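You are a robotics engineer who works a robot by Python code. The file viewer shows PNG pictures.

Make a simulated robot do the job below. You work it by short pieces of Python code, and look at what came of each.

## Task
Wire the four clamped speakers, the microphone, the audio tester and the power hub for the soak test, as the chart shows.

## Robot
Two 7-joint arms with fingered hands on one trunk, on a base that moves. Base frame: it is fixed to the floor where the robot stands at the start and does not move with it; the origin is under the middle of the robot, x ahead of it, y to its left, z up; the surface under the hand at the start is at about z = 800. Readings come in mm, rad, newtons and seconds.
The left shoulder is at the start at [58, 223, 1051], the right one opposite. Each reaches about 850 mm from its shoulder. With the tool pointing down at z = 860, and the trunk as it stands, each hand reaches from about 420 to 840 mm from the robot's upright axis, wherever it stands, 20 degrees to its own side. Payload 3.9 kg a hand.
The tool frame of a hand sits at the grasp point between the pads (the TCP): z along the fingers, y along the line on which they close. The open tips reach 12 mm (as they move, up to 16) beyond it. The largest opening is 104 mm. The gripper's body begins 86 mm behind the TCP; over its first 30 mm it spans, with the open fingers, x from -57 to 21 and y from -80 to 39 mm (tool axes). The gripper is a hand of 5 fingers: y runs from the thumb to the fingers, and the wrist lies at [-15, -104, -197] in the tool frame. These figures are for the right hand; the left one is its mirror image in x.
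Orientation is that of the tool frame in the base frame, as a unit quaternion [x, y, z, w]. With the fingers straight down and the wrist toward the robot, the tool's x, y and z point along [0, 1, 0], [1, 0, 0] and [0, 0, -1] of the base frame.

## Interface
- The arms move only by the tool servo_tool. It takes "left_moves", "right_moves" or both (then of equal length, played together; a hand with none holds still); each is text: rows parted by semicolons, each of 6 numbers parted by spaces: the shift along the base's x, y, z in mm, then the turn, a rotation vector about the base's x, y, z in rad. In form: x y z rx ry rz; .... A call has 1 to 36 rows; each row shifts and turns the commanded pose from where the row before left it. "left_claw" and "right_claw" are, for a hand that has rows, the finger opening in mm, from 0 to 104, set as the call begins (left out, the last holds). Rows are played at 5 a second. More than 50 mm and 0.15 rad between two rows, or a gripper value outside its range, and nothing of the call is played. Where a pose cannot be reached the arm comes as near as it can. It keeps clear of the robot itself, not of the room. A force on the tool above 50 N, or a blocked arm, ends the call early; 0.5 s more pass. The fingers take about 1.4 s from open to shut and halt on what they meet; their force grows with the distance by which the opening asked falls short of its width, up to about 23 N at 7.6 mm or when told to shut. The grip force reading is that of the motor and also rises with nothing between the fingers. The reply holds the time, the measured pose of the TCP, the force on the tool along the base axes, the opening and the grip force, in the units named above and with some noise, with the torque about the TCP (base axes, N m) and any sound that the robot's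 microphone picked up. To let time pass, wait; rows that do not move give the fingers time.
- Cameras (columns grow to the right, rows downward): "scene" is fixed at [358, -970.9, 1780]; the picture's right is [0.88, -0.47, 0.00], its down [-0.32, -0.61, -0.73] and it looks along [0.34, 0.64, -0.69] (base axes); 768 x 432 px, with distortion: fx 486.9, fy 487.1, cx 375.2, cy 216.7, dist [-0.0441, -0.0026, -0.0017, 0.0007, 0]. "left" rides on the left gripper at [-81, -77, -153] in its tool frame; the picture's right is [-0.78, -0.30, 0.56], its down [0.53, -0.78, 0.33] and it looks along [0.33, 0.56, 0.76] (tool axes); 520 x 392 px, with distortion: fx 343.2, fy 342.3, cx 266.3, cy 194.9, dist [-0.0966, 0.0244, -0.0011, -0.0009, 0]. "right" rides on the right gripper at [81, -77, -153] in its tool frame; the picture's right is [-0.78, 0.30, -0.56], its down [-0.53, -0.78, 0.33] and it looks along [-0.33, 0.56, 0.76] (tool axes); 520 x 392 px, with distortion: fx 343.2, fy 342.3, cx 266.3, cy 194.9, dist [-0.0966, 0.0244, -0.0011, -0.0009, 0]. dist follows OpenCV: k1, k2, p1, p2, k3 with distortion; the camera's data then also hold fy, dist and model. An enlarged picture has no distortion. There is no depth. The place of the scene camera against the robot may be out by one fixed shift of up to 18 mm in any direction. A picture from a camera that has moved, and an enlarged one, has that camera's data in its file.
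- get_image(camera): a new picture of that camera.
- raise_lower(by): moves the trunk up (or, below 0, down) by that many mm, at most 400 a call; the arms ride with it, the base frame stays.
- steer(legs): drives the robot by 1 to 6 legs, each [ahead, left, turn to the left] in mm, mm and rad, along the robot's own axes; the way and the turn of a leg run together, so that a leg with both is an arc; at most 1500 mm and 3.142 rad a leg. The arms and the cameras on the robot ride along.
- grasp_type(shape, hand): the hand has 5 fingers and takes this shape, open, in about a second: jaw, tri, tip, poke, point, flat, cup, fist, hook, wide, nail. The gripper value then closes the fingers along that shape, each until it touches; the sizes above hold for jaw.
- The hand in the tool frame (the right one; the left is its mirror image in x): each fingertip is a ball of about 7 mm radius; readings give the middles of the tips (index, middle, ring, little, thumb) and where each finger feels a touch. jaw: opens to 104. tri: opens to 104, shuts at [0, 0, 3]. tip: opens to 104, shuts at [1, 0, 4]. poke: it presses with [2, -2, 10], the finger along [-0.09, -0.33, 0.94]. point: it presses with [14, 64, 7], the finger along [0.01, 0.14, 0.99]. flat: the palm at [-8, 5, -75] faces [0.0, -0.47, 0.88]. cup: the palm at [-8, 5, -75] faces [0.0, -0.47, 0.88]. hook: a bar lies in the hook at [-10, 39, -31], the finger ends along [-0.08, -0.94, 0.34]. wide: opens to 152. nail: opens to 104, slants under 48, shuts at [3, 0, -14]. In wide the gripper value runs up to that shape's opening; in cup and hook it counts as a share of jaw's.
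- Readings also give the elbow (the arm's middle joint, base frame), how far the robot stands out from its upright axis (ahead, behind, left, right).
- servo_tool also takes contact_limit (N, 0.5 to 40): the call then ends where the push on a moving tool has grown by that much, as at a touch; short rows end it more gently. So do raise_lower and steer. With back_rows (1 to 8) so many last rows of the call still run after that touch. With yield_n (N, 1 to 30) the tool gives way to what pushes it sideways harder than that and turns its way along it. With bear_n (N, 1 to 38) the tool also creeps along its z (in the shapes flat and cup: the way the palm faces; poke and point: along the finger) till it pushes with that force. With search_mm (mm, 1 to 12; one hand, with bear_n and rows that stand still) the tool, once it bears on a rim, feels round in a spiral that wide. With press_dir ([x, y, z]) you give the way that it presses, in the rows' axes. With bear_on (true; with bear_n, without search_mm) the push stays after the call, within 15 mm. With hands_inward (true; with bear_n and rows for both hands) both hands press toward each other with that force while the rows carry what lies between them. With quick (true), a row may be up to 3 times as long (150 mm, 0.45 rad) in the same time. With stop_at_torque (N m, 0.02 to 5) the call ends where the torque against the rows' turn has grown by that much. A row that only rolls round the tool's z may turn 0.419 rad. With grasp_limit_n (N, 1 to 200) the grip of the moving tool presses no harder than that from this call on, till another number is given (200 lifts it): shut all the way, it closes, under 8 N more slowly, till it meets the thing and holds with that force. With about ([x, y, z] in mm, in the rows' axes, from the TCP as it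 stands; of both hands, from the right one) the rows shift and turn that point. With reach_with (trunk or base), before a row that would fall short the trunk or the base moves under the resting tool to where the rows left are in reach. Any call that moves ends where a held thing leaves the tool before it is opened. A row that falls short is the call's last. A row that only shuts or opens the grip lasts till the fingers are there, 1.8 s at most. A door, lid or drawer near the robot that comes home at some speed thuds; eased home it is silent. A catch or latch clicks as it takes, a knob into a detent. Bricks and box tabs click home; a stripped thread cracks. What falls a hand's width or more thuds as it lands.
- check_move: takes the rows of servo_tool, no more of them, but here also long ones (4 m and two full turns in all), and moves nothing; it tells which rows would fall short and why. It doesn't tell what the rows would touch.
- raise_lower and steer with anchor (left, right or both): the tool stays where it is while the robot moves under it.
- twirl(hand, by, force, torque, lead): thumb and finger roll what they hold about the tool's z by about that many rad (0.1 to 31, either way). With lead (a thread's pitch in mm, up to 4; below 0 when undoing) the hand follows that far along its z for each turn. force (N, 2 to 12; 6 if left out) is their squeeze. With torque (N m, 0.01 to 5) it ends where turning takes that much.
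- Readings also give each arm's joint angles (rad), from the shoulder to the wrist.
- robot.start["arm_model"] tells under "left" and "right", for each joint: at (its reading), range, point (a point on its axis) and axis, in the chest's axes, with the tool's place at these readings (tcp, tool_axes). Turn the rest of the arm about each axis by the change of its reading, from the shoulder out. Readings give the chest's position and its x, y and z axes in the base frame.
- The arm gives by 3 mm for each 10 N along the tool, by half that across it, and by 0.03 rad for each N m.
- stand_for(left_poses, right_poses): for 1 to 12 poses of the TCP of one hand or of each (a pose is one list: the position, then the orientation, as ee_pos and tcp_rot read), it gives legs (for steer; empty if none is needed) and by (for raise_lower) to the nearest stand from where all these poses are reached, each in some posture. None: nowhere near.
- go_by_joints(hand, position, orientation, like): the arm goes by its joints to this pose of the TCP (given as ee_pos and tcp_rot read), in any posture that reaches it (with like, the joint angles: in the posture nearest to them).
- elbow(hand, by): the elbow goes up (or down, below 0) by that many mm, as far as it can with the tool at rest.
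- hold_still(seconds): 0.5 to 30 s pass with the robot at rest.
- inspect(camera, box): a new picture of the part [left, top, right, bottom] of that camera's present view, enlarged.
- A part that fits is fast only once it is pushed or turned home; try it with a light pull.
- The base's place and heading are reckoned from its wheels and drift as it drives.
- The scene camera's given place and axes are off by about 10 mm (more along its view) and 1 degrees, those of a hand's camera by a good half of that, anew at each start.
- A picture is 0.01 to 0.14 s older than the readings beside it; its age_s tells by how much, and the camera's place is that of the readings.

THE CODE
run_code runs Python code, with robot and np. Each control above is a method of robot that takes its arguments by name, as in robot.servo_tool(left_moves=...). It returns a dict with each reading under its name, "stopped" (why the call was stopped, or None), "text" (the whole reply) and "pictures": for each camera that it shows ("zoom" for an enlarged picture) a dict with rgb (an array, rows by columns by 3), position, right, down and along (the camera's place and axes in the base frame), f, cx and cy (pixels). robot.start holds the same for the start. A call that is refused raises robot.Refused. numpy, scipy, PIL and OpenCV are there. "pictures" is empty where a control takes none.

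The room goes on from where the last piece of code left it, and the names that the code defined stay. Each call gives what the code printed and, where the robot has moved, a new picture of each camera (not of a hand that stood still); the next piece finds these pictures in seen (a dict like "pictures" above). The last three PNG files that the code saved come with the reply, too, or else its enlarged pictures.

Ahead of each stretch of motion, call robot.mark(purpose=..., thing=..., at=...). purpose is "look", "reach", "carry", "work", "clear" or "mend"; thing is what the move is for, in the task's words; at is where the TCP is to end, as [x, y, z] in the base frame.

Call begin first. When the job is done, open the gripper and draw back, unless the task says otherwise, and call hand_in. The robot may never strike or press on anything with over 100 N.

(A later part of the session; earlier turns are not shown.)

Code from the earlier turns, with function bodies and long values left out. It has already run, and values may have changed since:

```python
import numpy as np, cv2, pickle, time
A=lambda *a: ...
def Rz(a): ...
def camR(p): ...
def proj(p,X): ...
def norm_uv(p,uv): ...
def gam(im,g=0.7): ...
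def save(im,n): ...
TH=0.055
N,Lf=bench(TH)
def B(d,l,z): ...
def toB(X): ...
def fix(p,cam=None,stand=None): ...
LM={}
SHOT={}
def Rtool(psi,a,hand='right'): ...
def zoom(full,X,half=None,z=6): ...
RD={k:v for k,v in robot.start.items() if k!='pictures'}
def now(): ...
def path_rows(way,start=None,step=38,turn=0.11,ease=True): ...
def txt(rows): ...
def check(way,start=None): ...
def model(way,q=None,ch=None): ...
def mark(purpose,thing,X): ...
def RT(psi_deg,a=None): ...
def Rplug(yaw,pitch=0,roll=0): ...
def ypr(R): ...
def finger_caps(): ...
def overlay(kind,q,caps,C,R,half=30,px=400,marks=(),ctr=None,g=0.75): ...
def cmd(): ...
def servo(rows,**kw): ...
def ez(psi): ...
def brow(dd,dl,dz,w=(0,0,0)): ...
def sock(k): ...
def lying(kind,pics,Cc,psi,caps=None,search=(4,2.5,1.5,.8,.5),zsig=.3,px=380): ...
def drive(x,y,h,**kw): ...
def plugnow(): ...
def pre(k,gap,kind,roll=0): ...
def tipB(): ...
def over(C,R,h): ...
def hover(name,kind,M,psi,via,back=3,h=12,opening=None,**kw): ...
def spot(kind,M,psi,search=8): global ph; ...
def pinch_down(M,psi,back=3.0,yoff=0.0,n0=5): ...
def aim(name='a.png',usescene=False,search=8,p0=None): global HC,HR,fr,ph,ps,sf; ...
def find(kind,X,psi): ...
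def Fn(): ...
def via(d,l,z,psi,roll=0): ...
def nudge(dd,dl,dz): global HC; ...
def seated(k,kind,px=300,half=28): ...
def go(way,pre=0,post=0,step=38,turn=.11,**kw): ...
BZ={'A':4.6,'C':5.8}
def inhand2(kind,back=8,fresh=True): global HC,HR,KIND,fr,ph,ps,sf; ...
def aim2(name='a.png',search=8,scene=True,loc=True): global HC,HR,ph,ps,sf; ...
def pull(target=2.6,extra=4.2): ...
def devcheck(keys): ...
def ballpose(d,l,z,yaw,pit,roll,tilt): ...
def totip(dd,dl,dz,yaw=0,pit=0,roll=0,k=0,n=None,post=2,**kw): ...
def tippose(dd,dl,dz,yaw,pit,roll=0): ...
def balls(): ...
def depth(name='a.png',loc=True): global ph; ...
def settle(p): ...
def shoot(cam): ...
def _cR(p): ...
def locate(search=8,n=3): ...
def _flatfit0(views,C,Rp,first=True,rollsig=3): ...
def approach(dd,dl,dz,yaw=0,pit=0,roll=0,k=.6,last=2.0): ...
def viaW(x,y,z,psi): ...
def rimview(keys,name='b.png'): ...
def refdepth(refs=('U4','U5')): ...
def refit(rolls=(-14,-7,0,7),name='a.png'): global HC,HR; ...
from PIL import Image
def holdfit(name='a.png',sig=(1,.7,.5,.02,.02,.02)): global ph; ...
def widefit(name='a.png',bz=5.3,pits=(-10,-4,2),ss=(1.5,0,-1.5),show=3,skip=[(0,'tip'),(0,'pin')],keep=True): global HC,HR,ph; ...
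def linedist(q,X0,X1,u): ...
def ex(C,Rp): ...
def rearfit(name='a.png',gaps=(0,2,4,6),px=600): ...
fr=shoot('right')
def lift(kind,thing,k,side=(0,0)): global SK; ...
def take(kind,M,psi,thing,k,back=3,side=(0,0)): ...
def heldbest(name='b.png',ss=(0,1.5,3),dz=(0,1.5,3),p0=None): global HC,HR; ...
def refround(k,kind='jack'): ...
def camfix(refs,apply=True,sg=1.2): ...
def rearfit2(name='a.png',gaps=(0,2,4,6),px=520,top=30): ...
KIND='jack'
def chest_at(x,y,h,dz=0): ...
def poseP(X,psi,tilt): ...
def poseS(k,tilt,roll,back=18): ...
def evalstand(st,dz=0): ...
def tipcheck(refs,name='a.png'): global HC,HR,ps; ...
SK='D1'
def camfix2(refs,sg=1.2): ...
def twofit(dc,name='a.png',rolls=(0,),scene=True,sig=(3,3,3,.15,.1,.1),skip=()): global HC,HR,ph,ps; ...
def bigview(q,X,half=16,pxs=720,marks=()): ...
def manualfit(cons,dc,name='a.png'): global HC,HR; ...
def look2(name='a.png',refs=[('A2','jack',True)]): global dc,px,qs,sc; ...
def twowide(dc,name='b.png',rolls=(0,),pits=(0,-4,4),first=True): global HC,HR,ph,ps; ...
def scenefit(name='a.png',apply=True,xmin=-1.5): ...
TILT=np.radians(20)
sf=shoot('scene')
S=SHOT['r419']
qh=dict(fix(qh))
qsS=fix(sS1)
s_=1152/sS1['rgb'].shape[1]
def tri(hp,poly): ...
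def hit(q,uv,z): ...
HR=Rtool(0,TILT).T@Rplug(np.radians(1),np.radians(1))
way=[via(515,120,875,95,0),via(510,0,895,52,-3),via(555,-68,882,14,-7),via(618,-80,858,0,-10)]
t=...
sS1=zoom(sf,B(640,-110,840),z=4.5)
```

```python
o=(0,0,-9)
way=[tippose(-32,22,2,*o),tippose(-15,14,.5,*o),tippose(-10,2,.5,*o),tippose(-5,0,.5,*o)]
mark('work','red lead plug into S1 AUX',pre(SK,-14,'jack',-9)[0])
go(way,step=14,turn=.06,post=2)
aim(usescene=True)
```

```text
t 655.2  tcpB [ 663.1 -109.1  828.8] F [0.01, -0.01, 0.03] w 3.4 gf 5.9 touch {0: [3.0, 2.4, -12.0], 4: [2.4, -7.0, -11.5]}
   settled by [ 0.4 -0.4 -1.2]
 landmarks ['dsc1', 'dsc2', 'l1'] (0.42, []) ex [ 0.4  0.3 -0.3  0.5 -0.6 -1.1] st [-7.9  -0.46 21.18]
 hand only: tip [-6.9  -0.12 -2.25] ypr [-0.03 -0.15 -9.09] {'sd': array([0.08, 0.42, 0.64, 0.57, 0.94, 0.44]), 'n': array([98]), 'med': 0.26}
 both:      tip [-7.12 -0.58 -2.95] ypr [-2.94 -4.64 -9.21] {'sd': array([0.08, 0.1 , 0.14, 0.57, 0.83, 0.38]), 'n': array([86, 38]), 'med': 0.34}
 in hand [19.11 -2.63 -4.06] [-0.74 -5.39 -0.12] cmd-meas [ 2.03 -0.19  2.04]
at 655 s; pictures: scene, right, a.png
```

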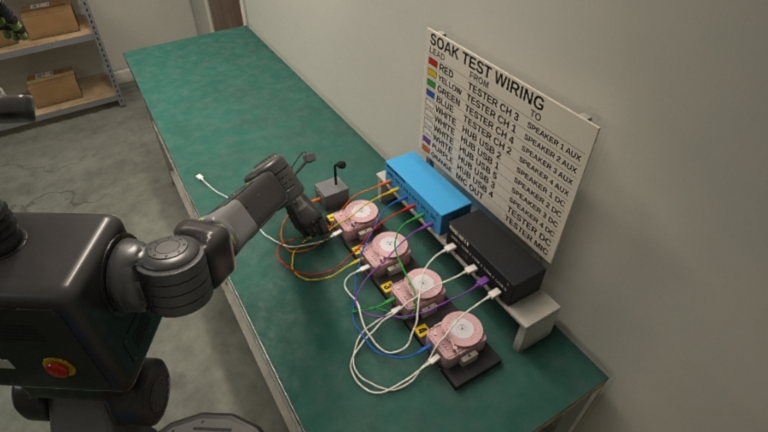

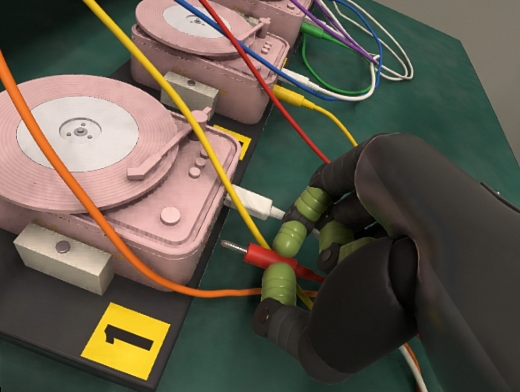

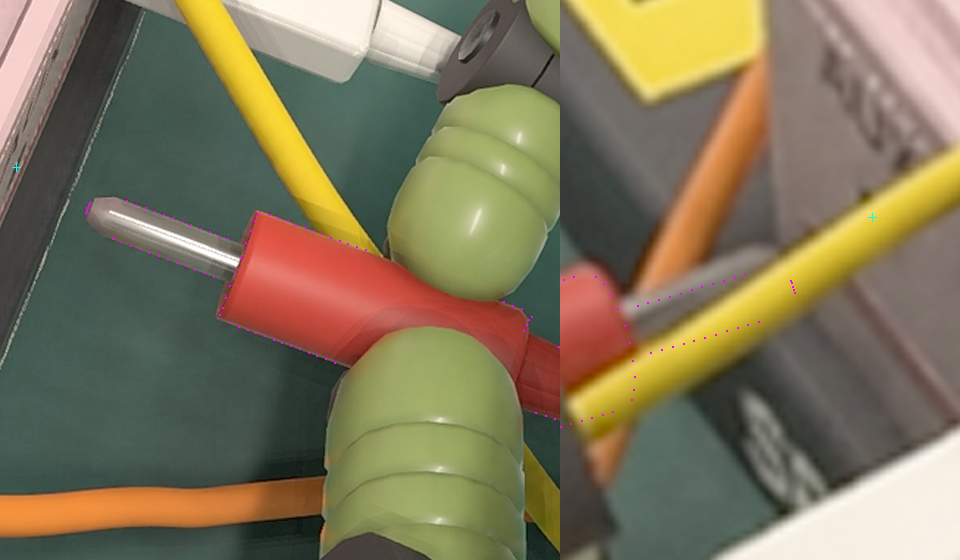

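```python
HC=A(19.23,-2.67,-4.09); HR=Rtool(0,TILT).T@Rplug(np.radians(1.6),np.radians(-.4))
def both(name='a.png'):
    C,Rp=plugnow(); q=fix(zoom(fr,C-N*4,z=4)); sf=shoot('scene'); qs=fix(zoom(sf,C+N*8))
    print('tip',tipB().round(2),ypr(Rz(-TH)@Rp).round(1),'cmd-meas',toB(cmd()[0]-now()[0]).round(1))
    save(np.hstack([overlay(KIND,q,finger_caps(),C,Rp,22,600,[sock(SK)],ctr=C+N*2,g=.7),overlay(KIND,qs,[],C,Rp,16,600,[sock(SK)],ctr=C+10*N,g=.6)]),name)
both()
```

```text
tip [-6.96  0.23 -1.77] [ 0.2 -0.1 -9.1] cmd-meas [ 2.  -0.2  2. ]
at 655 s; pictures: a.png
```

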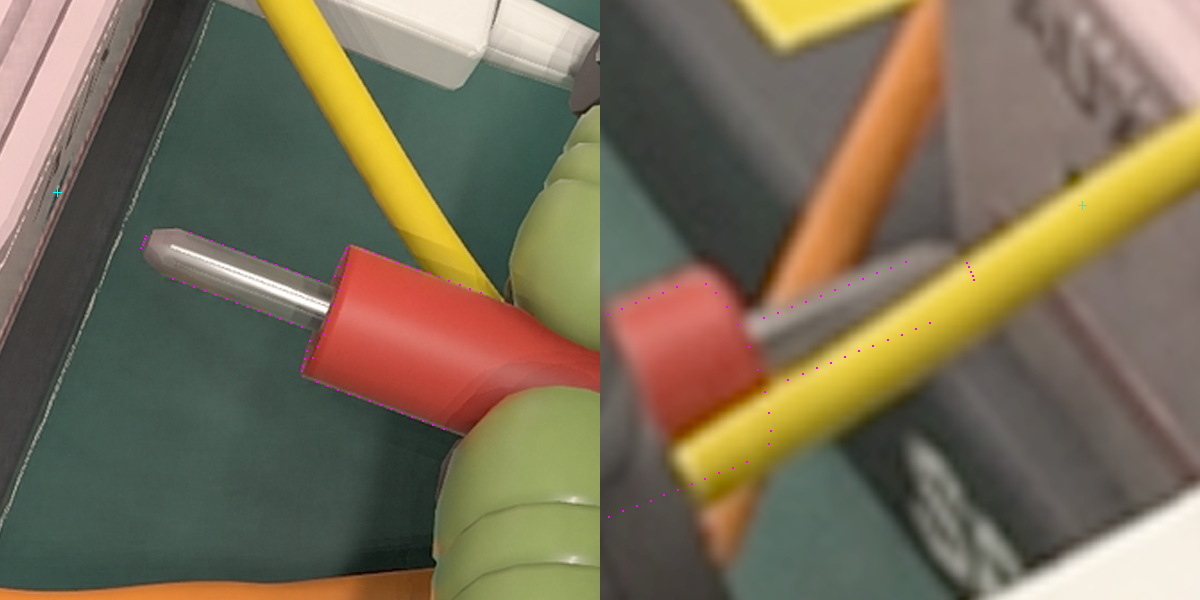

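```python
servo([brow(1.2,-.4,.7),brow(1.5,0,.1),brow(1.5,0,0),np.zeros(6),np.zeros(6)])
locate(n=2); both()
```

```text
t 656.3  tcpB [ 666.7 -109.4  830.5] F [-0.31, -0.03, 0.27] w 3.4 gf 5.8 touch {0: [3.4, 2.2, -12.5], 4: [2.0, -6.8, -11.4]}
    off the command by [-2.72  0.3  -0.12] [ 0.94  6.79 -2.39]
   settled by [-0.5  0.2 -2.8]
 landmarks ['dsc1', 'dsc2', 'l1'] (0.33, []) ex [-0.2 -0.8 -0.3  1.1 -0.5 -0.7] st [-7.86 -0.45 21.19]
tip [-3.28 -0.3  -1.12] [ 0.1 -0.  -9.1] cmd-meas [ 2.6 -0.1  2.2]
at 656 s; pictures: scene, right, a.png
```

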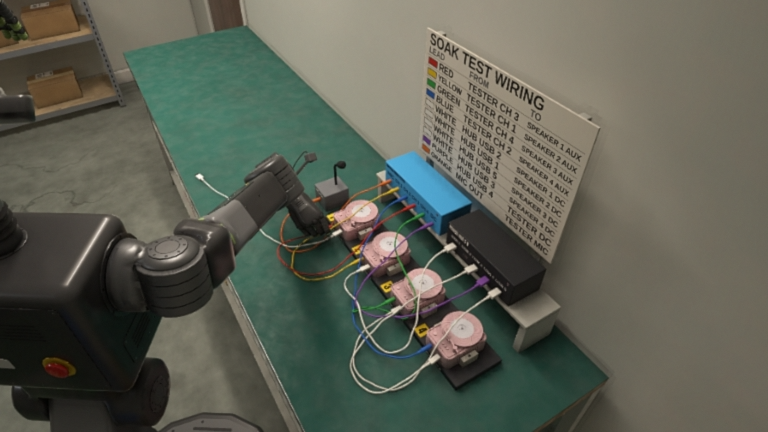

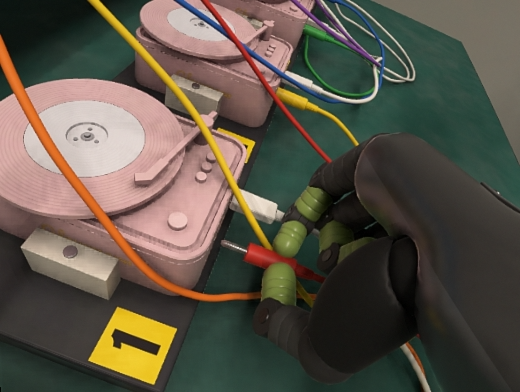

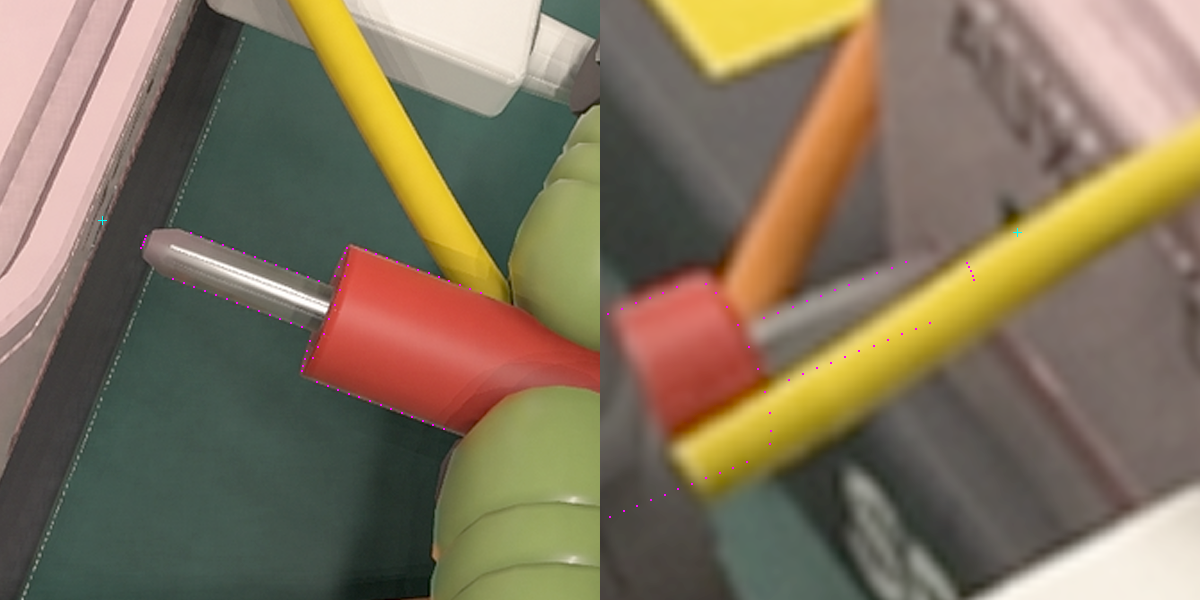

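```python
nudge(0,.25,.35)
r=servo([brow(.8,0,.5),brow(1.5,0,0)]+[brow(2.2,0,0)]*6,contact_limit=4)
locate(n=2); print(tipB()); rearfit2(gaps=(2,5,8,11,14),top=24)
```

```text
tip [-3.28 -0.05 -0.77]
t 658.4 STOP stopped in row 8 (right hand): the force tcpB [ 677.8 -109.4  830. ] F [1.1, -0.1, -0.3] w 1.6 gf 11.1 touch {0: [4.1, 1.0, -8.8], 4: [2.8, -7.1, -10.1]}
   settled by [ 1.1 -0.4  0. ]
 landmarks ['dsc1', 'dsc2'] (0.51, []) ex [ 1.   0.9  0.6  0.1  1.  -1.6] st [-7.89 -0.55 21.27]
[ 7.24 -0.21  0.12]
 front [-6.6 -0.2  0. ] ypr [ 1.4  0.1 -0. ] balls [-25.6  -0.6   3.7] [(5.3, -6.6), (5.3, -6.5), (5.3, -6.5), (5.2, -6.5), (1.6, -15.6)]
at 658 s; pictures: scene, right, a.png
```

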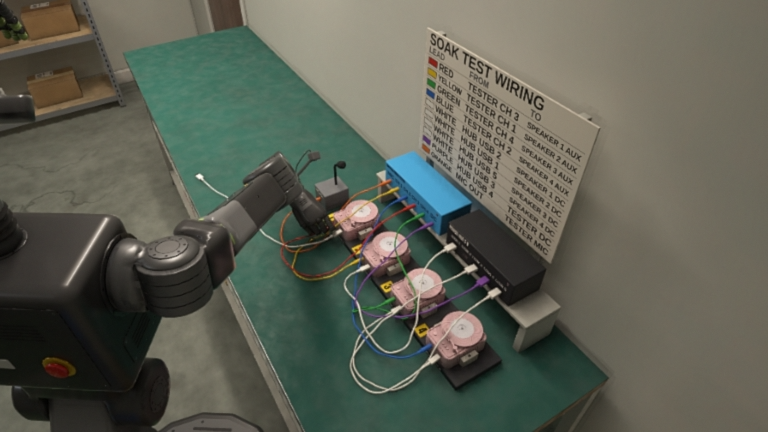

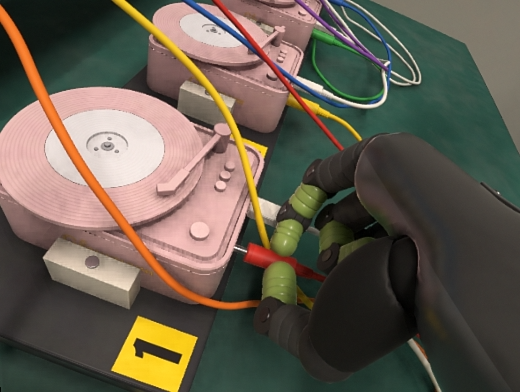

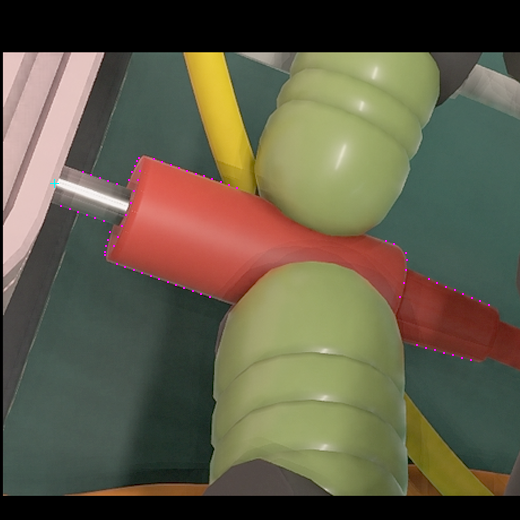

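```python
r=servo([brow(2.5,0,0),brow(3,0,0),brow(3,0,0),brow(3,0,0),brow(3,0,0),np.zeros(6)],right_claw=0,grasp_limit_n=200)
locate(n=2); rearfit2(top=24)
```

```text
t 659.8  tcpB [ 687.5 -108.1  829.9] F [-10.0, 0.6, 1.9] w 1.0 gf 22.9 touch {0: [2.0, 2.3, -9.0], 4: [0.6, -6.1, -8.9]}
    heard: snap
    off the command by [-4.79  1.18 -0.1 ] [1.57 2.15 2.17]
   settled by [-1.7  0.6 -0.1]
 landmarks ['dsc1', 'dsc2'] (0.5, []) ex [ 0.1 -0.8  0.7 -0.2 -0.9 -0.6] st [-7.89 -0.54 21.27]
 front [-0.7  0.3 -0. ] ypr [ 0.2  0.3 -0. ] balls [-16.8   0.8   4.1] [(5.5, -0.7), (5.5, -0.6), (5.4, -0.6), (4.6, -2.1)]
at 660 s; pictures: scene, right, a.png
```

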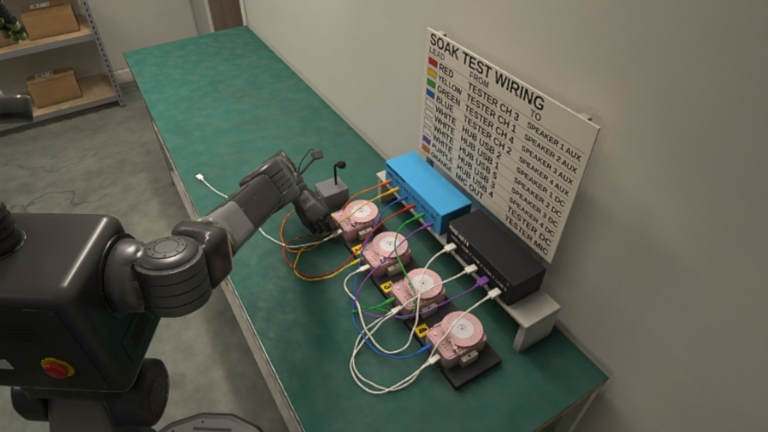

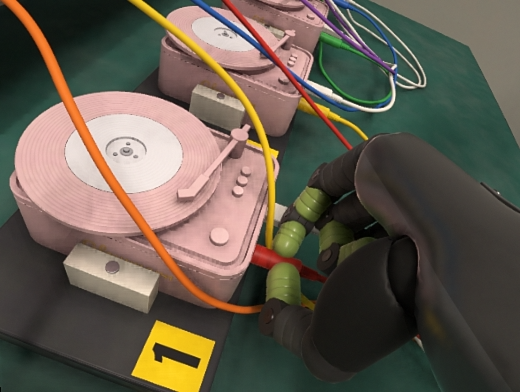

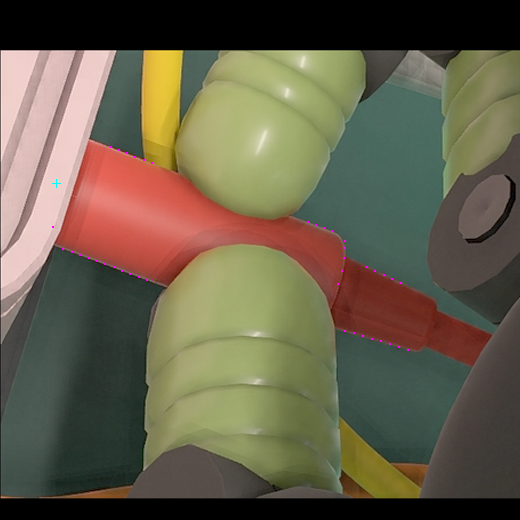

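```python
mark('work','red lead plug in S1 AUX (light pull)',now()[0]-N*3)
pull(target=2.3,extra=3.4); locate(n=2); rearfit2(top=24)
assert Fn()<-1
P0,R0=cmd(); mark('clear','red lead plug',P0+B(-28,0,35))
servo([brow(1.2,0,.5),brow(0,0,1),brow(-2,0,7),brow(-10,0,12),brow(-16,0,14)],right_claw=17)
Ma,pa,im2=find('A',(418,372),106); save(im2,'b.png')
jobs={'W4A':poseP(Ma[:2]-8*ez(pa)[:2],pa,15),'U2':poseS('U2',14,3,10),'U4':poseS('U4',14,0,10),'D4':poseS('D4',14,0,30)}
q0=A(RD['right_joint angles'])
for st in [(94,-335,1.05),(91,-260,1.05),(89,-220,1.05),(88,-180,1.05),(86,-140,1.05),(84,-100,1.05),(88,-200,1.2),(90,-250,1.25)]: print(st,evalstand(st))
```

```text
t 661.1  tcpB [ 684.8 -108.3  830.2] F [5.06, 2.37, 1.66] w 0.0 gf 23.1 touch {0: [1.2, 1.3, -8.9], 4: [2.9, -6.8, -8.6]}
   pull 5.1 N
   settled by [-0.4 -1.   0. ]
 landmarks ['dsc1', 'dsc2'] (0.14, []) ex [-0.3  0.3 -0.   0.1 -0.7 -0.7] st [-7.89 -0.56 21.28]
 front [-0.5  0.2 -0. ] ypr [-0.2  0.3  0. ] balls [-18.3   0.2   4.4] [(5.5, -0.5), (5.5, -0.5), (5.5, -0.5), (5.1, -1.5)]
t 662.6  tcpB [ 654.9 -108.3  864. ] F [0.9, 0.5, -0.7] w 18.3 gf 0.0 touch None
lying A mid [418.34 371.96 804.3 ] B [436.59 350.36 804.3 ] ypr [105.71  -2.25  -2.2 ] {'sd': array([0.13, 0.48, 0.3 , 0.79, 0.67, 0.49]), 'n': array([182]), 'med': 0.53}
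(94, -335, 1.05) {'W4A': -139, 'U2': 0.39, 'U4': 0.44, 'D4': 0.58}
(91, -260, 1.05) {'W4A': -63, 'U2': 0.46, 'U4': 0.59, 'D4': 0.63}
(89, -220, 1.05) {'W4A': -8, 'U2': 0.54, 'U4': 0.72, 'D4': 0.63}
(88, -180, 1.05) {'W4A': 0.34, 'U2': 0.64, 'U4': 0.81, 'D4': 0.62}
(86, -140, 1.05) {'W4A': 0.48, 'U2': 0.77, 'U4': 0.79, 'D4': 0.63}
(84, -100, 1.05) {'W4A': 0.45, 'U2': 0.8, 'U4': 0.79, 'D4': 0.64}
(88, -200, 1.2) {'W4A': 0.5, 'U2': 0.67, 'U4': 0.66, 'D4': 0.55}
(90, -250, 1.25) {'W4A': 0.34, 'U2': 0.66, 'U4': 0.63, 'D4': 0.59}
at 663 s; pictures: scene, right, a.png, b.png
```

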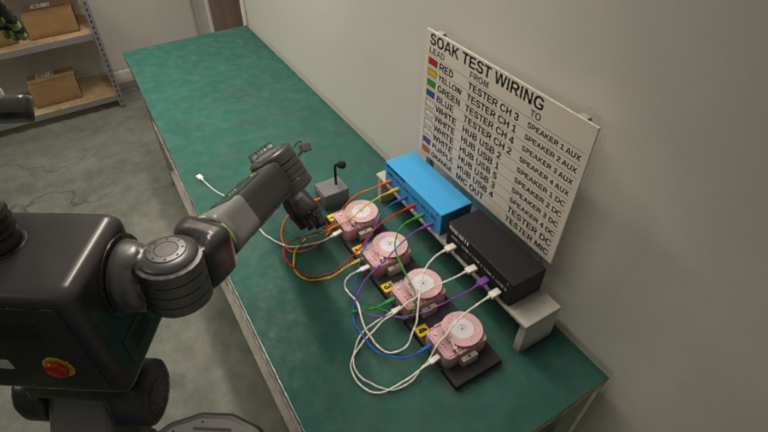

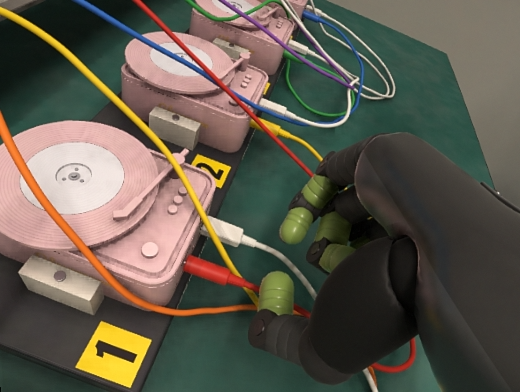

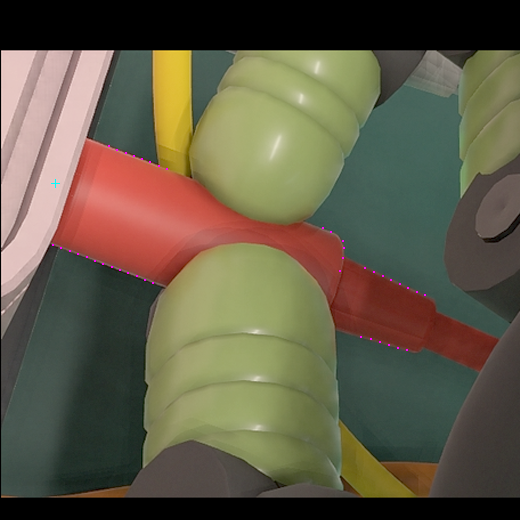

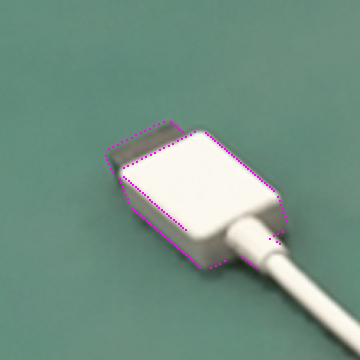

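```python
TILT=np.radians(15); R=RT(pa); Cg=Ma-ez(pa)*8
mark('reach','last white lead USB-A plug',over(Cg,R,0))
w=[(over(B(585,-85,0),RT(20),105),RT(20)),(over(A(470,95,0),RT(85),95),RT(85))]
go(w,step=38,turn=.13,right_claw=26)
drive(86,-150,1.05)
fr=shoot('right'); print(toB(now()[0]),np.round(RD['right_joint angles'],2))
w=[(over(Cg,R,45),R),(over(Cg,R,-2),R)]; print(check(w,cmd()).split('\nright fingertips')[0]); model(w)
Image.fromarray(fr['rgb']).save('a.png')
```

```text
t 665.5  tcpB [472.9  71.  889.2] F [-0.5, 0.3, -0.2] w 25.8 gf 0.1 touch None
base [  92.3  -153.5     1.03] None
t 667.7  tcpB [477.  247.8 887.8] F [0.5, -0.6, 0.5] w 25.8 gf 0.0 touch None
   settled by [-0.9 -2.5 -1.1]
[476.22 245.29 886.73] [ 1.66  0.23 -2.14  1.48 -2.06  1.41 -0.48]
every row is in reach
   [421. 366. 839.] [ 1.41  0.07 -1.96  1.07 -2.29  1.17 -0.94] err 0.0 margin 0.47 elbow [ 460.   14. 1152.]
   [421. 366. 792.] [ 1.31  0.02 -1.98  0.94 -2.34  1.1  -0.94] err 0.0 margin 0.42 elbow [ 442.   16. 1121.]
at 668 s; pictures: scene, right, left, a.png
```

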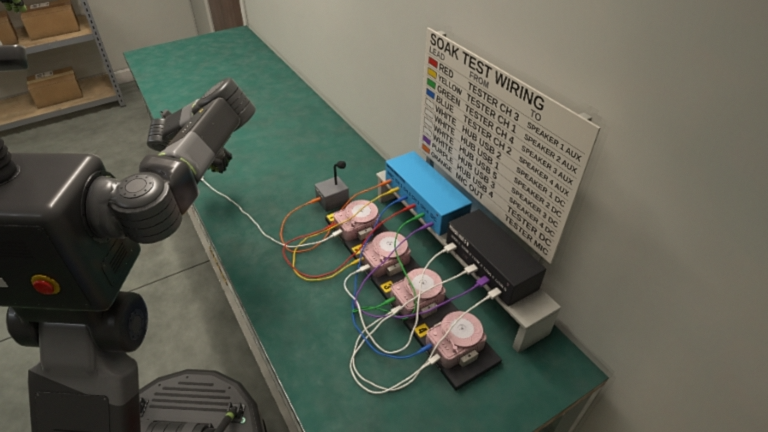

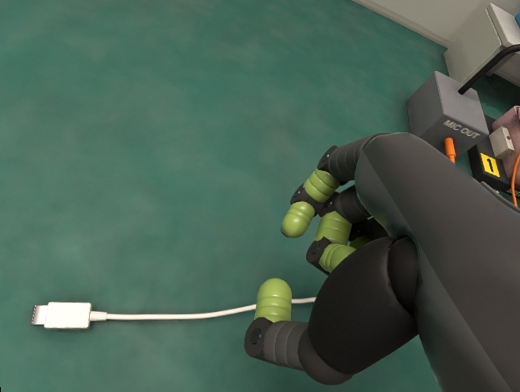

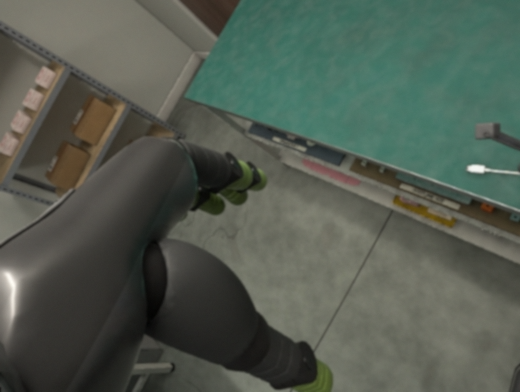

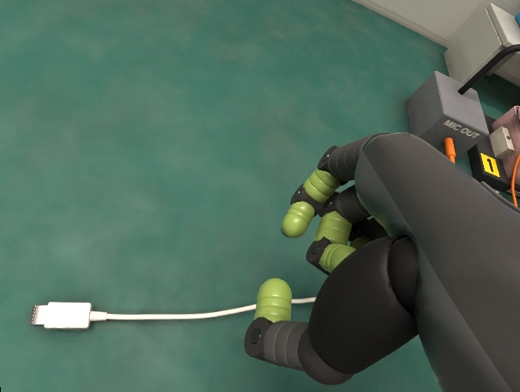

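```python
locate(search=16,n=4)
ph=zoom(fr,Ma,z=5); Mh,ph_,im=lying('A',[ph],Ma,pa,search=(8,6,4,2.5,1.5,.8,.5),px=500)
sf=shoot('scene'); u2=zoom(sf,sock('U2')); i2,_,_=bigview(fix(u2),sock('U2'),14,500); save(np.hstack([im,i2]),'a.png')
KS=[('OUT','jack'),('MIC','jack'),('CH1','jack'),('CH2','jack'),('CH3','jack'),('CH4','jack'),('TDC','barrel'),('U1','A'),('U3','A'),('U4','A'),('U5','A')]+[(a+str(i),k) for i in (1,2,3,4) for a,k in (('A','jack'),('D','C'))]
def allseated(KS,name='b.png'):
    ims=[seated(k,kind,240,26) for k,kind in KS]
    while len(ims)%5: ims.append(np.zeros_like(ims[0]))
    save(np.vstack([np.hstack(ims[i:i+5]) for i in range(0,len(ims),5)]),name)
allseated(KS)
```

```text
landmarks ['l1', 'micT'] (0.13, []) ex [-0.   0.   0.  -0.1 -0.5  0.3] st [-8.11  0.74 23.07]
lying A mid [419.16 372.36 803.36] B [437.42 350.73 803.36] ypr [106.39  -0.76  -1.45] {'sd': array([0.05, 0.08, 0.28, 0.71, 0.84, 0.17]), 'n': array([148]), 'med': 0.43}
OUT gap -0.2 [ 0.44  0.06 -0.  ] [-0.2, -0.2, 3.1]
MIC gap -0.2 [ 0.91 -0.09  0.  ] [-0.2, -0.2, 3.4]
CH1 gap -0.2 [ 0.71 -0.29  0.  ] [-0.2, -0.2, 2.4]
CH2 gap -0.1 [ 1.44  1.08 -0.01] [-0.1, -0.1, 3.5]
CH3 gap -0.2 [ 0.05  0.05 -0.  ] [-0.2, -0.2, 2.1]
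CH4 gap -0.2 [ 1.3   0.87 -0.01] [-0.2, -0.2, 3.0]
TDC gap 0.8 [-0.34  0.8   0.  ] [0.8, 0.8, 2.8]
U1 gap 0.5 [0.74 1.23 0.3 ] [0.5, 0.5, 5.6]
U3 gap 1.0 [-2.12  1.52  0.37] [1.0, 1.0, 5.6]
U4 gap 1.0 [ 4.16  2.85 -0.23] [1.0, 1.0, 4.7]
U5 gap 0.6 [1.67 2.6  0.3 ] [0.6, 0.6, 4.0]
A1 gap 0.4 [ 0.96  0.54 -0.  ] [0.4, 0.6, 4.5]
D1 gap 0.6 [4.26 2.92 0.46] [0.6, 0.6, 6.2]
A2 gap -0.4 [ 0.78 -0.14  0.  ] [-0.4, -0.4, 5.8]
D2 gap -0.0 [ 0.04 -1.12  1.03] [-0.0, 4.9, 5.2]
A3 gap 2.8 [ 0.96 -0.68  0.01] [2.8, 2.7, 0.8]
D3 gap 0.1 [1.13 0.68 0.73] [0.1, 5.9, 3.3]
A4 gap -0.4 [ 0.62 -0.45  0.  ] [-0.4, -0.5, 3.4]
D4 gap 0.8 [2.54 0.56 0.49] [0.8, 0.8, 6.3]
at 668 s; pictures: a.png, b.png
```

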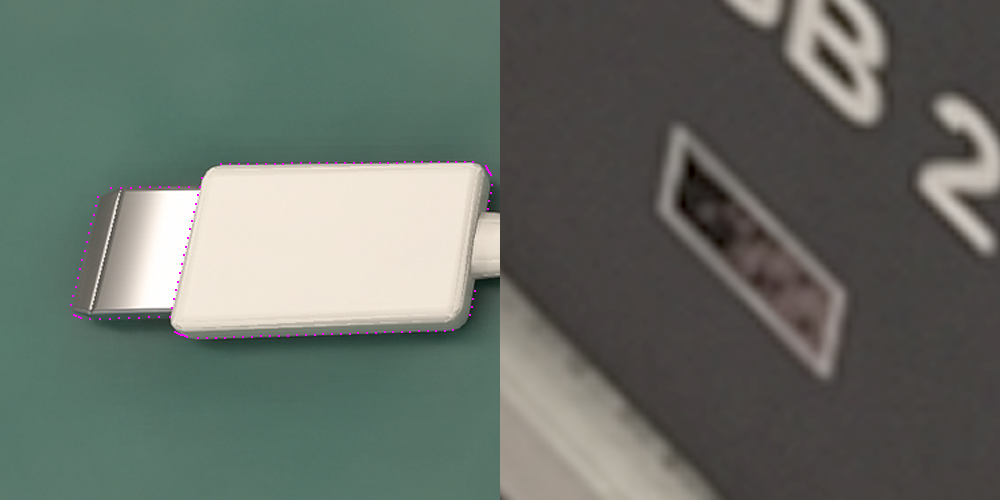

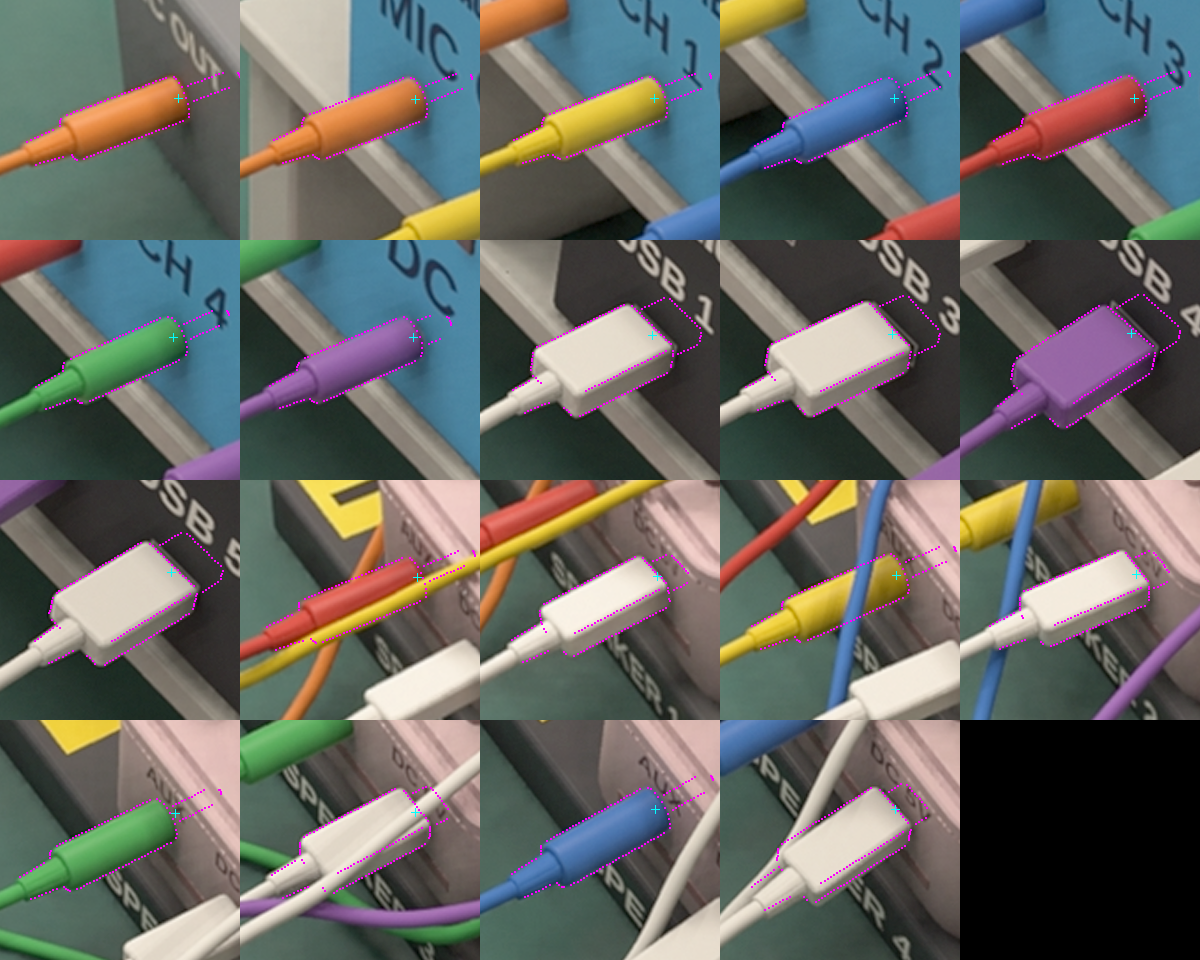

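```python
sf=shoot('scene'); ims=[]
for k in ('A1','A2','A3','A4'):
    q=fix(zoom(sf,sock(k)-N*13)); im,_,_=bigview(q,sock(k)-N*13,22,560,[sock(k),sock(k)-N*26]); ims.append(im)
save(np.vstack([np.hstack(ims[:2]),np.hstack(ims[2:])]),'a.png')
devcheck([k for k in LM if k.startswith(('sp','dsc','k','mic','l'))])
```

```text
{'sp1': ([-0.4, -0.3], 0.59), 'l1': ([-0.5, -0.1], 0.66), 'sp2': ([-0.1, -0.1], 0.4), 'l2': ([-0.4, -0.2], 0.63), 'sp3': ([0.2, -0.0], 0.67), 'l3': ([-0.1, -0.2], 0.85), 'sp4': ([0.2, 0.2], 0.72), 'l4': ([0.2, -0.1], 0.87), 'micT': ([-0.2, -0.1], 0.98), 'k1': ([-0.0, -0.2], 0.87), 'k2': ([-0.2, -0.1], 0.62), 'k3': ([-0.3, -0.3], 0.57), 'k4': ([-0.3, -0.4], 0.46), 'dsc1': ([-0.2, -0.0], 0.63), 'dsc2': ([0.1, 0.2], 0.62), 'dsc3': ([0.5, 0.4], 0.66), 'dsc4': ([0.6, 0.7], 0.66)}
at 668 s; pictures: a.png
```

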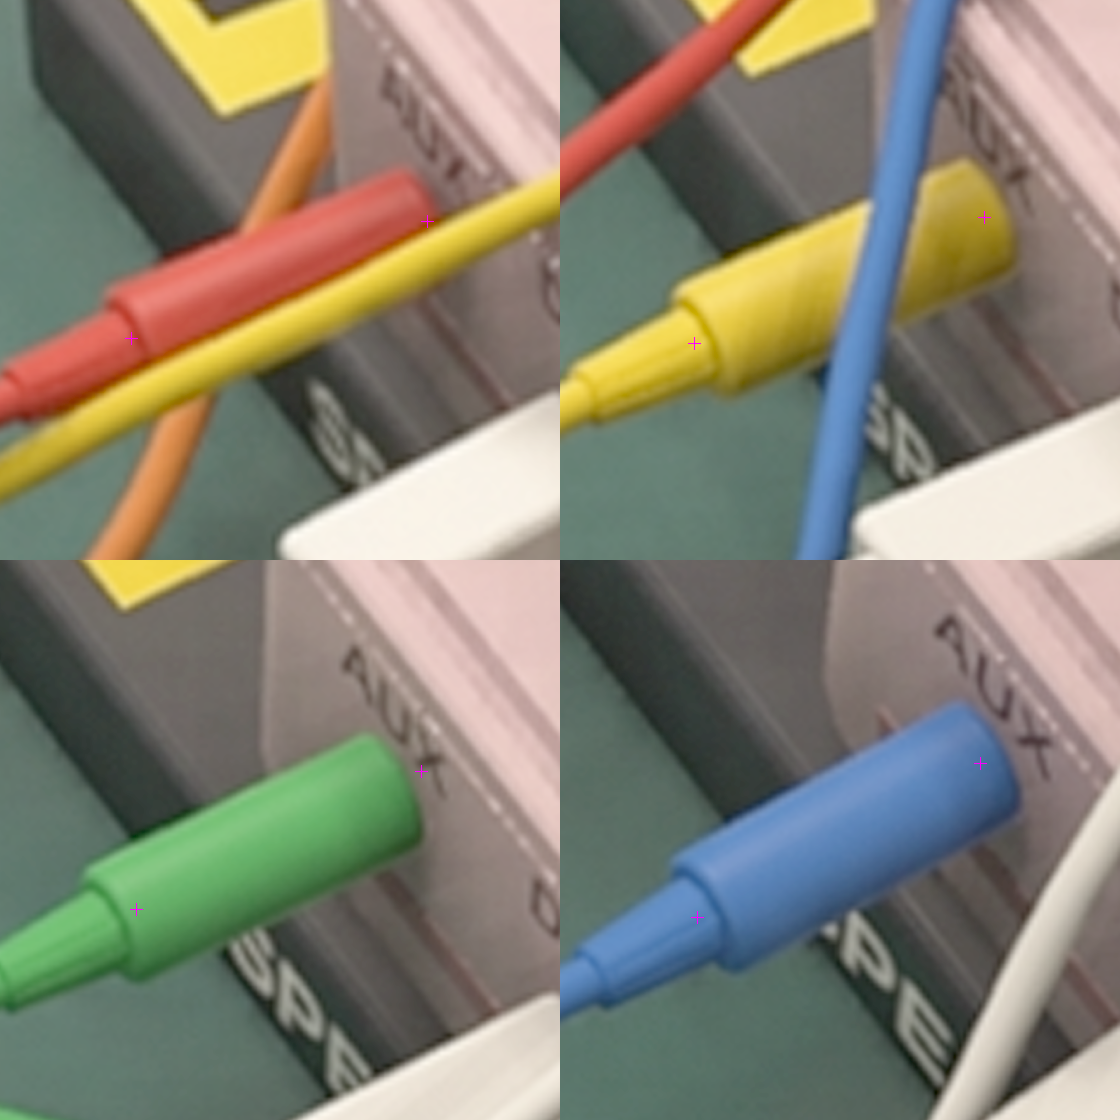

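```python
Ma,pa=Mh,ph_
hover('last white lead USB-A plug','A',Ma,pa,[],back=8.5,h=14,opening=26)
Ma,pa=spot('A',Ma,pa)
```

```text
t 669.3  tcpB [437.8 344.4 808.4] F [-0.4, 0.0, -0.5] w 25.8 gf 0.0 touch None
   settled by [ 0.4 -0.6 -1.9]
 NO landmarks
lying A mid [419.66 373.88 803.18] B [438.   352.21 803.18] ypr [107.19   1.31  -3.68] {'sd': array([0.13, 0.07, 0.26, 0.49, 0.94, 0.38]), 'n': array([175]), 'med': 0.42}
at 669 s; pictures: scene, right, a.png
```

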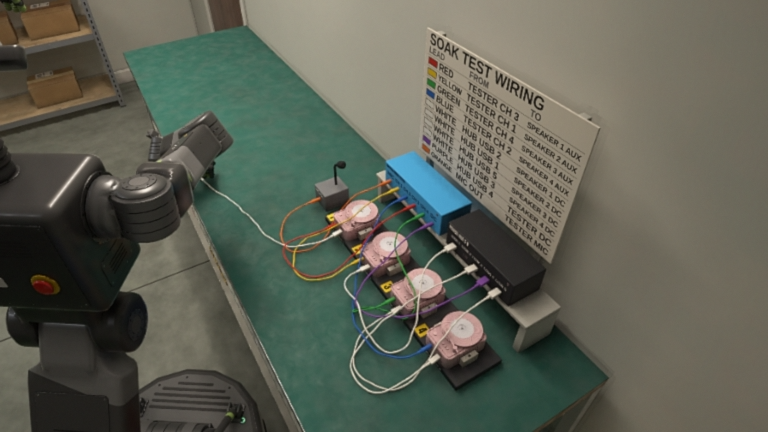

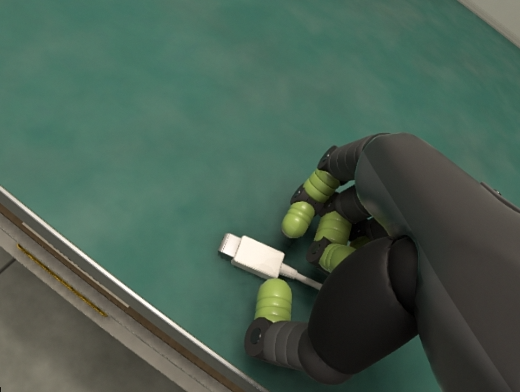

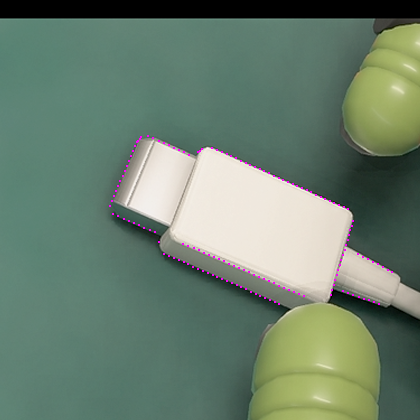

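```python
pinch_down(Ma,pa,7.5,n0=5)
r=servo(np.zeros((7,6)),right_claw=0,grasp_limit_n=5,bear_n=4,press_dir=[0,0,-1]); print(r['right_fingertips'][0],r['right_fingertips'][4]); SK='U2'
assert r.get('right_touch') and r['right_touch'][0] and r['right_touch'][4] and r['right_gripper_width']>9,'no hold'
mark('carry','last white lead USB-A plug to hub USB 2',sock('U2')-N*40)
r=servo([brow(0,0,4),brow(0,-1,8),brow(1,-5,8),brow(2,-9,8),brow(2,-9,8)],right_claw=0,grasp_limit_n=12)
BZ['A']=4.2; im=inhand2('A',7.5); print(RD['right_fingertips'][0],RD['right_fingertips'][4]); save(im,'a.png')
```

```text
t 670.9  tcpB [439.6 347.7 793. ] F [0.33, 0.24, 1.63] w 26.4 gf 0.1 touch {0: [-2.7, 15.4, -8.1], 4: [-1.4, -22.4, -7.5]}
    pinch off target [ 1.19 -0.02  0.96]
t 672.8  tcpB [439.7 347.3 793. ] F [-0.09, -0.21, 4.02] w 11.6 gf 4.9 touch {0: [0.5, 10.3, -9.6], 4: [2.4, -9.4, -13.1]}
[4.5, 11.7, -14.1] [2.1, -14.8, -15.4]
t 674.2  tcpB [444.4 322.4 826.9] F [-0.3, 0.7, -0.3] w 10.0 gf 5.0 touch {0: [2.3, 7.5, -11.7], 4: [1.7, -9.1, -12.1]}
   settled by [-0.2  0.7 -1.2]
in hand [21.01 -0.22 -3.47] [-0.24  0.68 -2.52] balls [-19.44   0.97   4.92] [124] 0.37
[4.1, 12.1, -13.0] [2.1, -14.8, -15.4]
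at 674 s; pictures: scene, right, a.png
```

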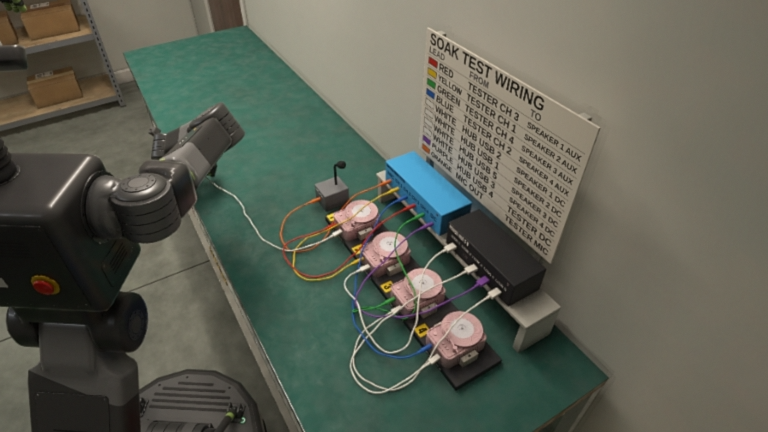

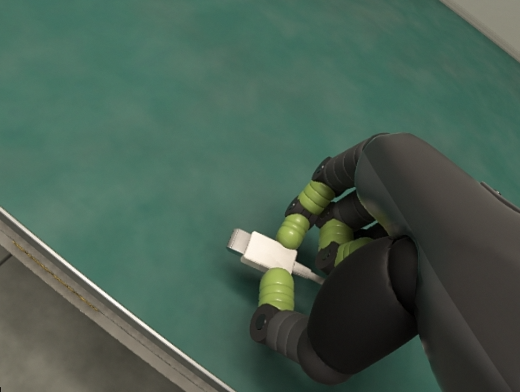

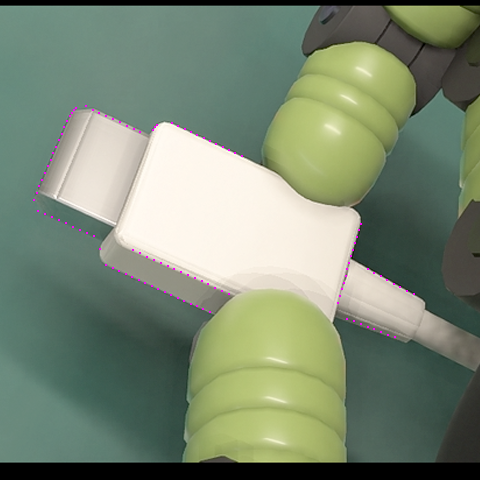

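```python
o=(-1,-2,1)
way=[via(470,200,875,92,0),via(475,20,895,62,0),via(500,-150,905,25,0),via(600,-320,935,-5,0),via(740,-432,958,-3,0),via(815,-441,945,-1,1),tippose(-20,0,4,*o),tippose(-9,0,1.5,*o)]
t=check(way+[tippose(18,0,0,0,-4,2)],cmd()).split('\nright fingertips')[0]; print(t); assert t.startswith('every')
mark('carry','last white lead USB-A plug to hub USB 2',way[-1][0])
rows=path_rows(way,start=cmd(),step=34,turn=.11); print(len(rows))
go(way[:4],step=34,turn=.11)
print(RD['right_fingertips'][0],RD['right_fingertips'][4])
assert RD.get('right_touch') and RD['right_touch'][0] and RD['right_touch'][4]
aim2(search=14)
sS1=zoom(sf,B(600,-250,840),z=2.6); save(cv2.resize(gam(sS1['rgb'],.7),(1152,648)),'b.png')
```

```text
every row is in reach
30
Traceback (most recent call last):
  File "code344", line 6, in <module>
    go(way[:4],step=34,turn=.11)
    ~~^^^^^^^^^^^^^^^^^^^^^^^^^^
AssertionError: right hand would fall short: row 18 (row 18: joint 4 at its end (1 is at the shoulder); short by 34.0 mm and 0.087 rad; another posture of the arm reaches the last pose; with reach_with the robot looks for a place from which the rows are in reach)
at 674 s; pictures: scene
```

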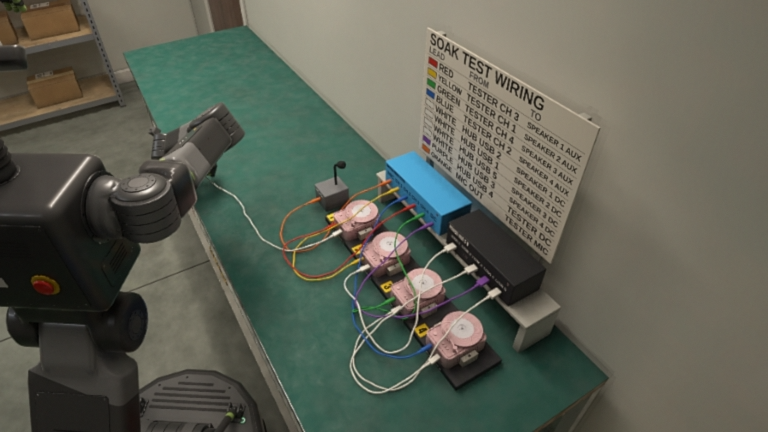

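```python
for w0 in ([via(480,200,870,92,0),via(510,20,880,58,0),via(555,-150,888,18,0),via(630,-320,922,-8,0)],[via(485,200,870,92,0),via(530,20,880,55,0),via(585,-150,890,12,0),via(650,-320,925,-10,0)]):
    way=w0+[via(745,-432,956,-3,0),via(815,-441,945,-1,1),tippose(-20,0,4,*o),tippose(-9,0,1.5,*o)]
    rows=path_rows(way,start=cmd(),step=34,turn=.11); print(len(rows),robot.check_move(right_moves=txt(rows))['text'].split('\nright fingertips')[0]); model(way[:6])
Image.fromarray(np.zeros((8,8,3),np.uint8)).save('r.png')
```

```text
30 every row is in reach
   [470. 204. 861.] [ 1.51  0.51 -2.    1.78 -2.33  1.45 -0.56] err 0.0 margin 0.53 elbow [ 563.  -81. 1185.]
   [498.  29. 871.] [ 1.56  0.76 -2.12  2.17 -2.16  1.73  0.08] err 0.0 margin 0.28 elbow [ 600. -156. 1200.]
   [ 543. -128.  879.] [ 1.41  1.21 -1.96  2.3  -2.01  1.86  0.43] err 0.0 margin 0.15 elbow [ 611. -304. 1186.]
   [ 626. -285.  913.] [ 0.69  1.8  -1.24  2.21 -1.9   1.66  0.23] err 0.0 margin 0.30 elbow [ 547. -451. 1265.]
   [ 746. -393.  947.] [ 0.25  2.09 -1.11  1.85 -1.75  1.13 -0.29] err 0.0 margin 0.47 elbow [ 523. -432. 1362.]
   [ 817. -399.  936.] [ 0.07  1.99 -0.97  1.54 -1.65  1.05 -0.5 ] err 0.0 margin 0.58 elbow [ 551. -412. 1335.]
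31 every row is in reach
   [475. 205. 861.] [ 1.51  0.52 -1.99  1.77 -2.33  1.44 -0.57] err 0.0 margin 0.53 elbow [ 565.  -84. 1185.]
   [517.  31. 871.] [ 1.55  0.8  -2.09  2.13 -2.15  1.72  0.04] err 0.0 margin 0.28 elbow [ 603. -168. 1199.]
   [ 573. -124.  881.] [ 1.42  1.24 -1.92  2.19 -1.96  1.84  0.38] err 0.0 margin 0.16 elbow [ 610. -313. 1189.]
   [ 646. -283.  916.] [ 0.73  1.78 -1.23  2.13 -1.87  1.68  0.18] err 0.0 margin 0.33 elbow [ 549. -450. 1259.]
   [ 746. -393.  947.] [ 0.26  2.09 -1.11  1.85 -1.76  1.13 -0.29] err 0.0 margin 0.48 elbow [ 523. -433. 1361.]
   [ 817. -399.  936.] [ 0.07  1.99 -0.97  1.54 -1.65  1.05 -0.5 ] err 0.0 margin 0.58 elbow [ 551. -412. 1335.]
at 674 s; pictures: scene, r.png
```

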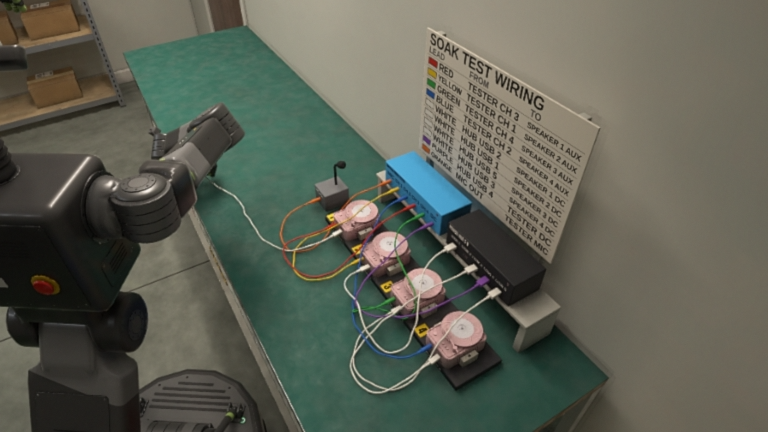

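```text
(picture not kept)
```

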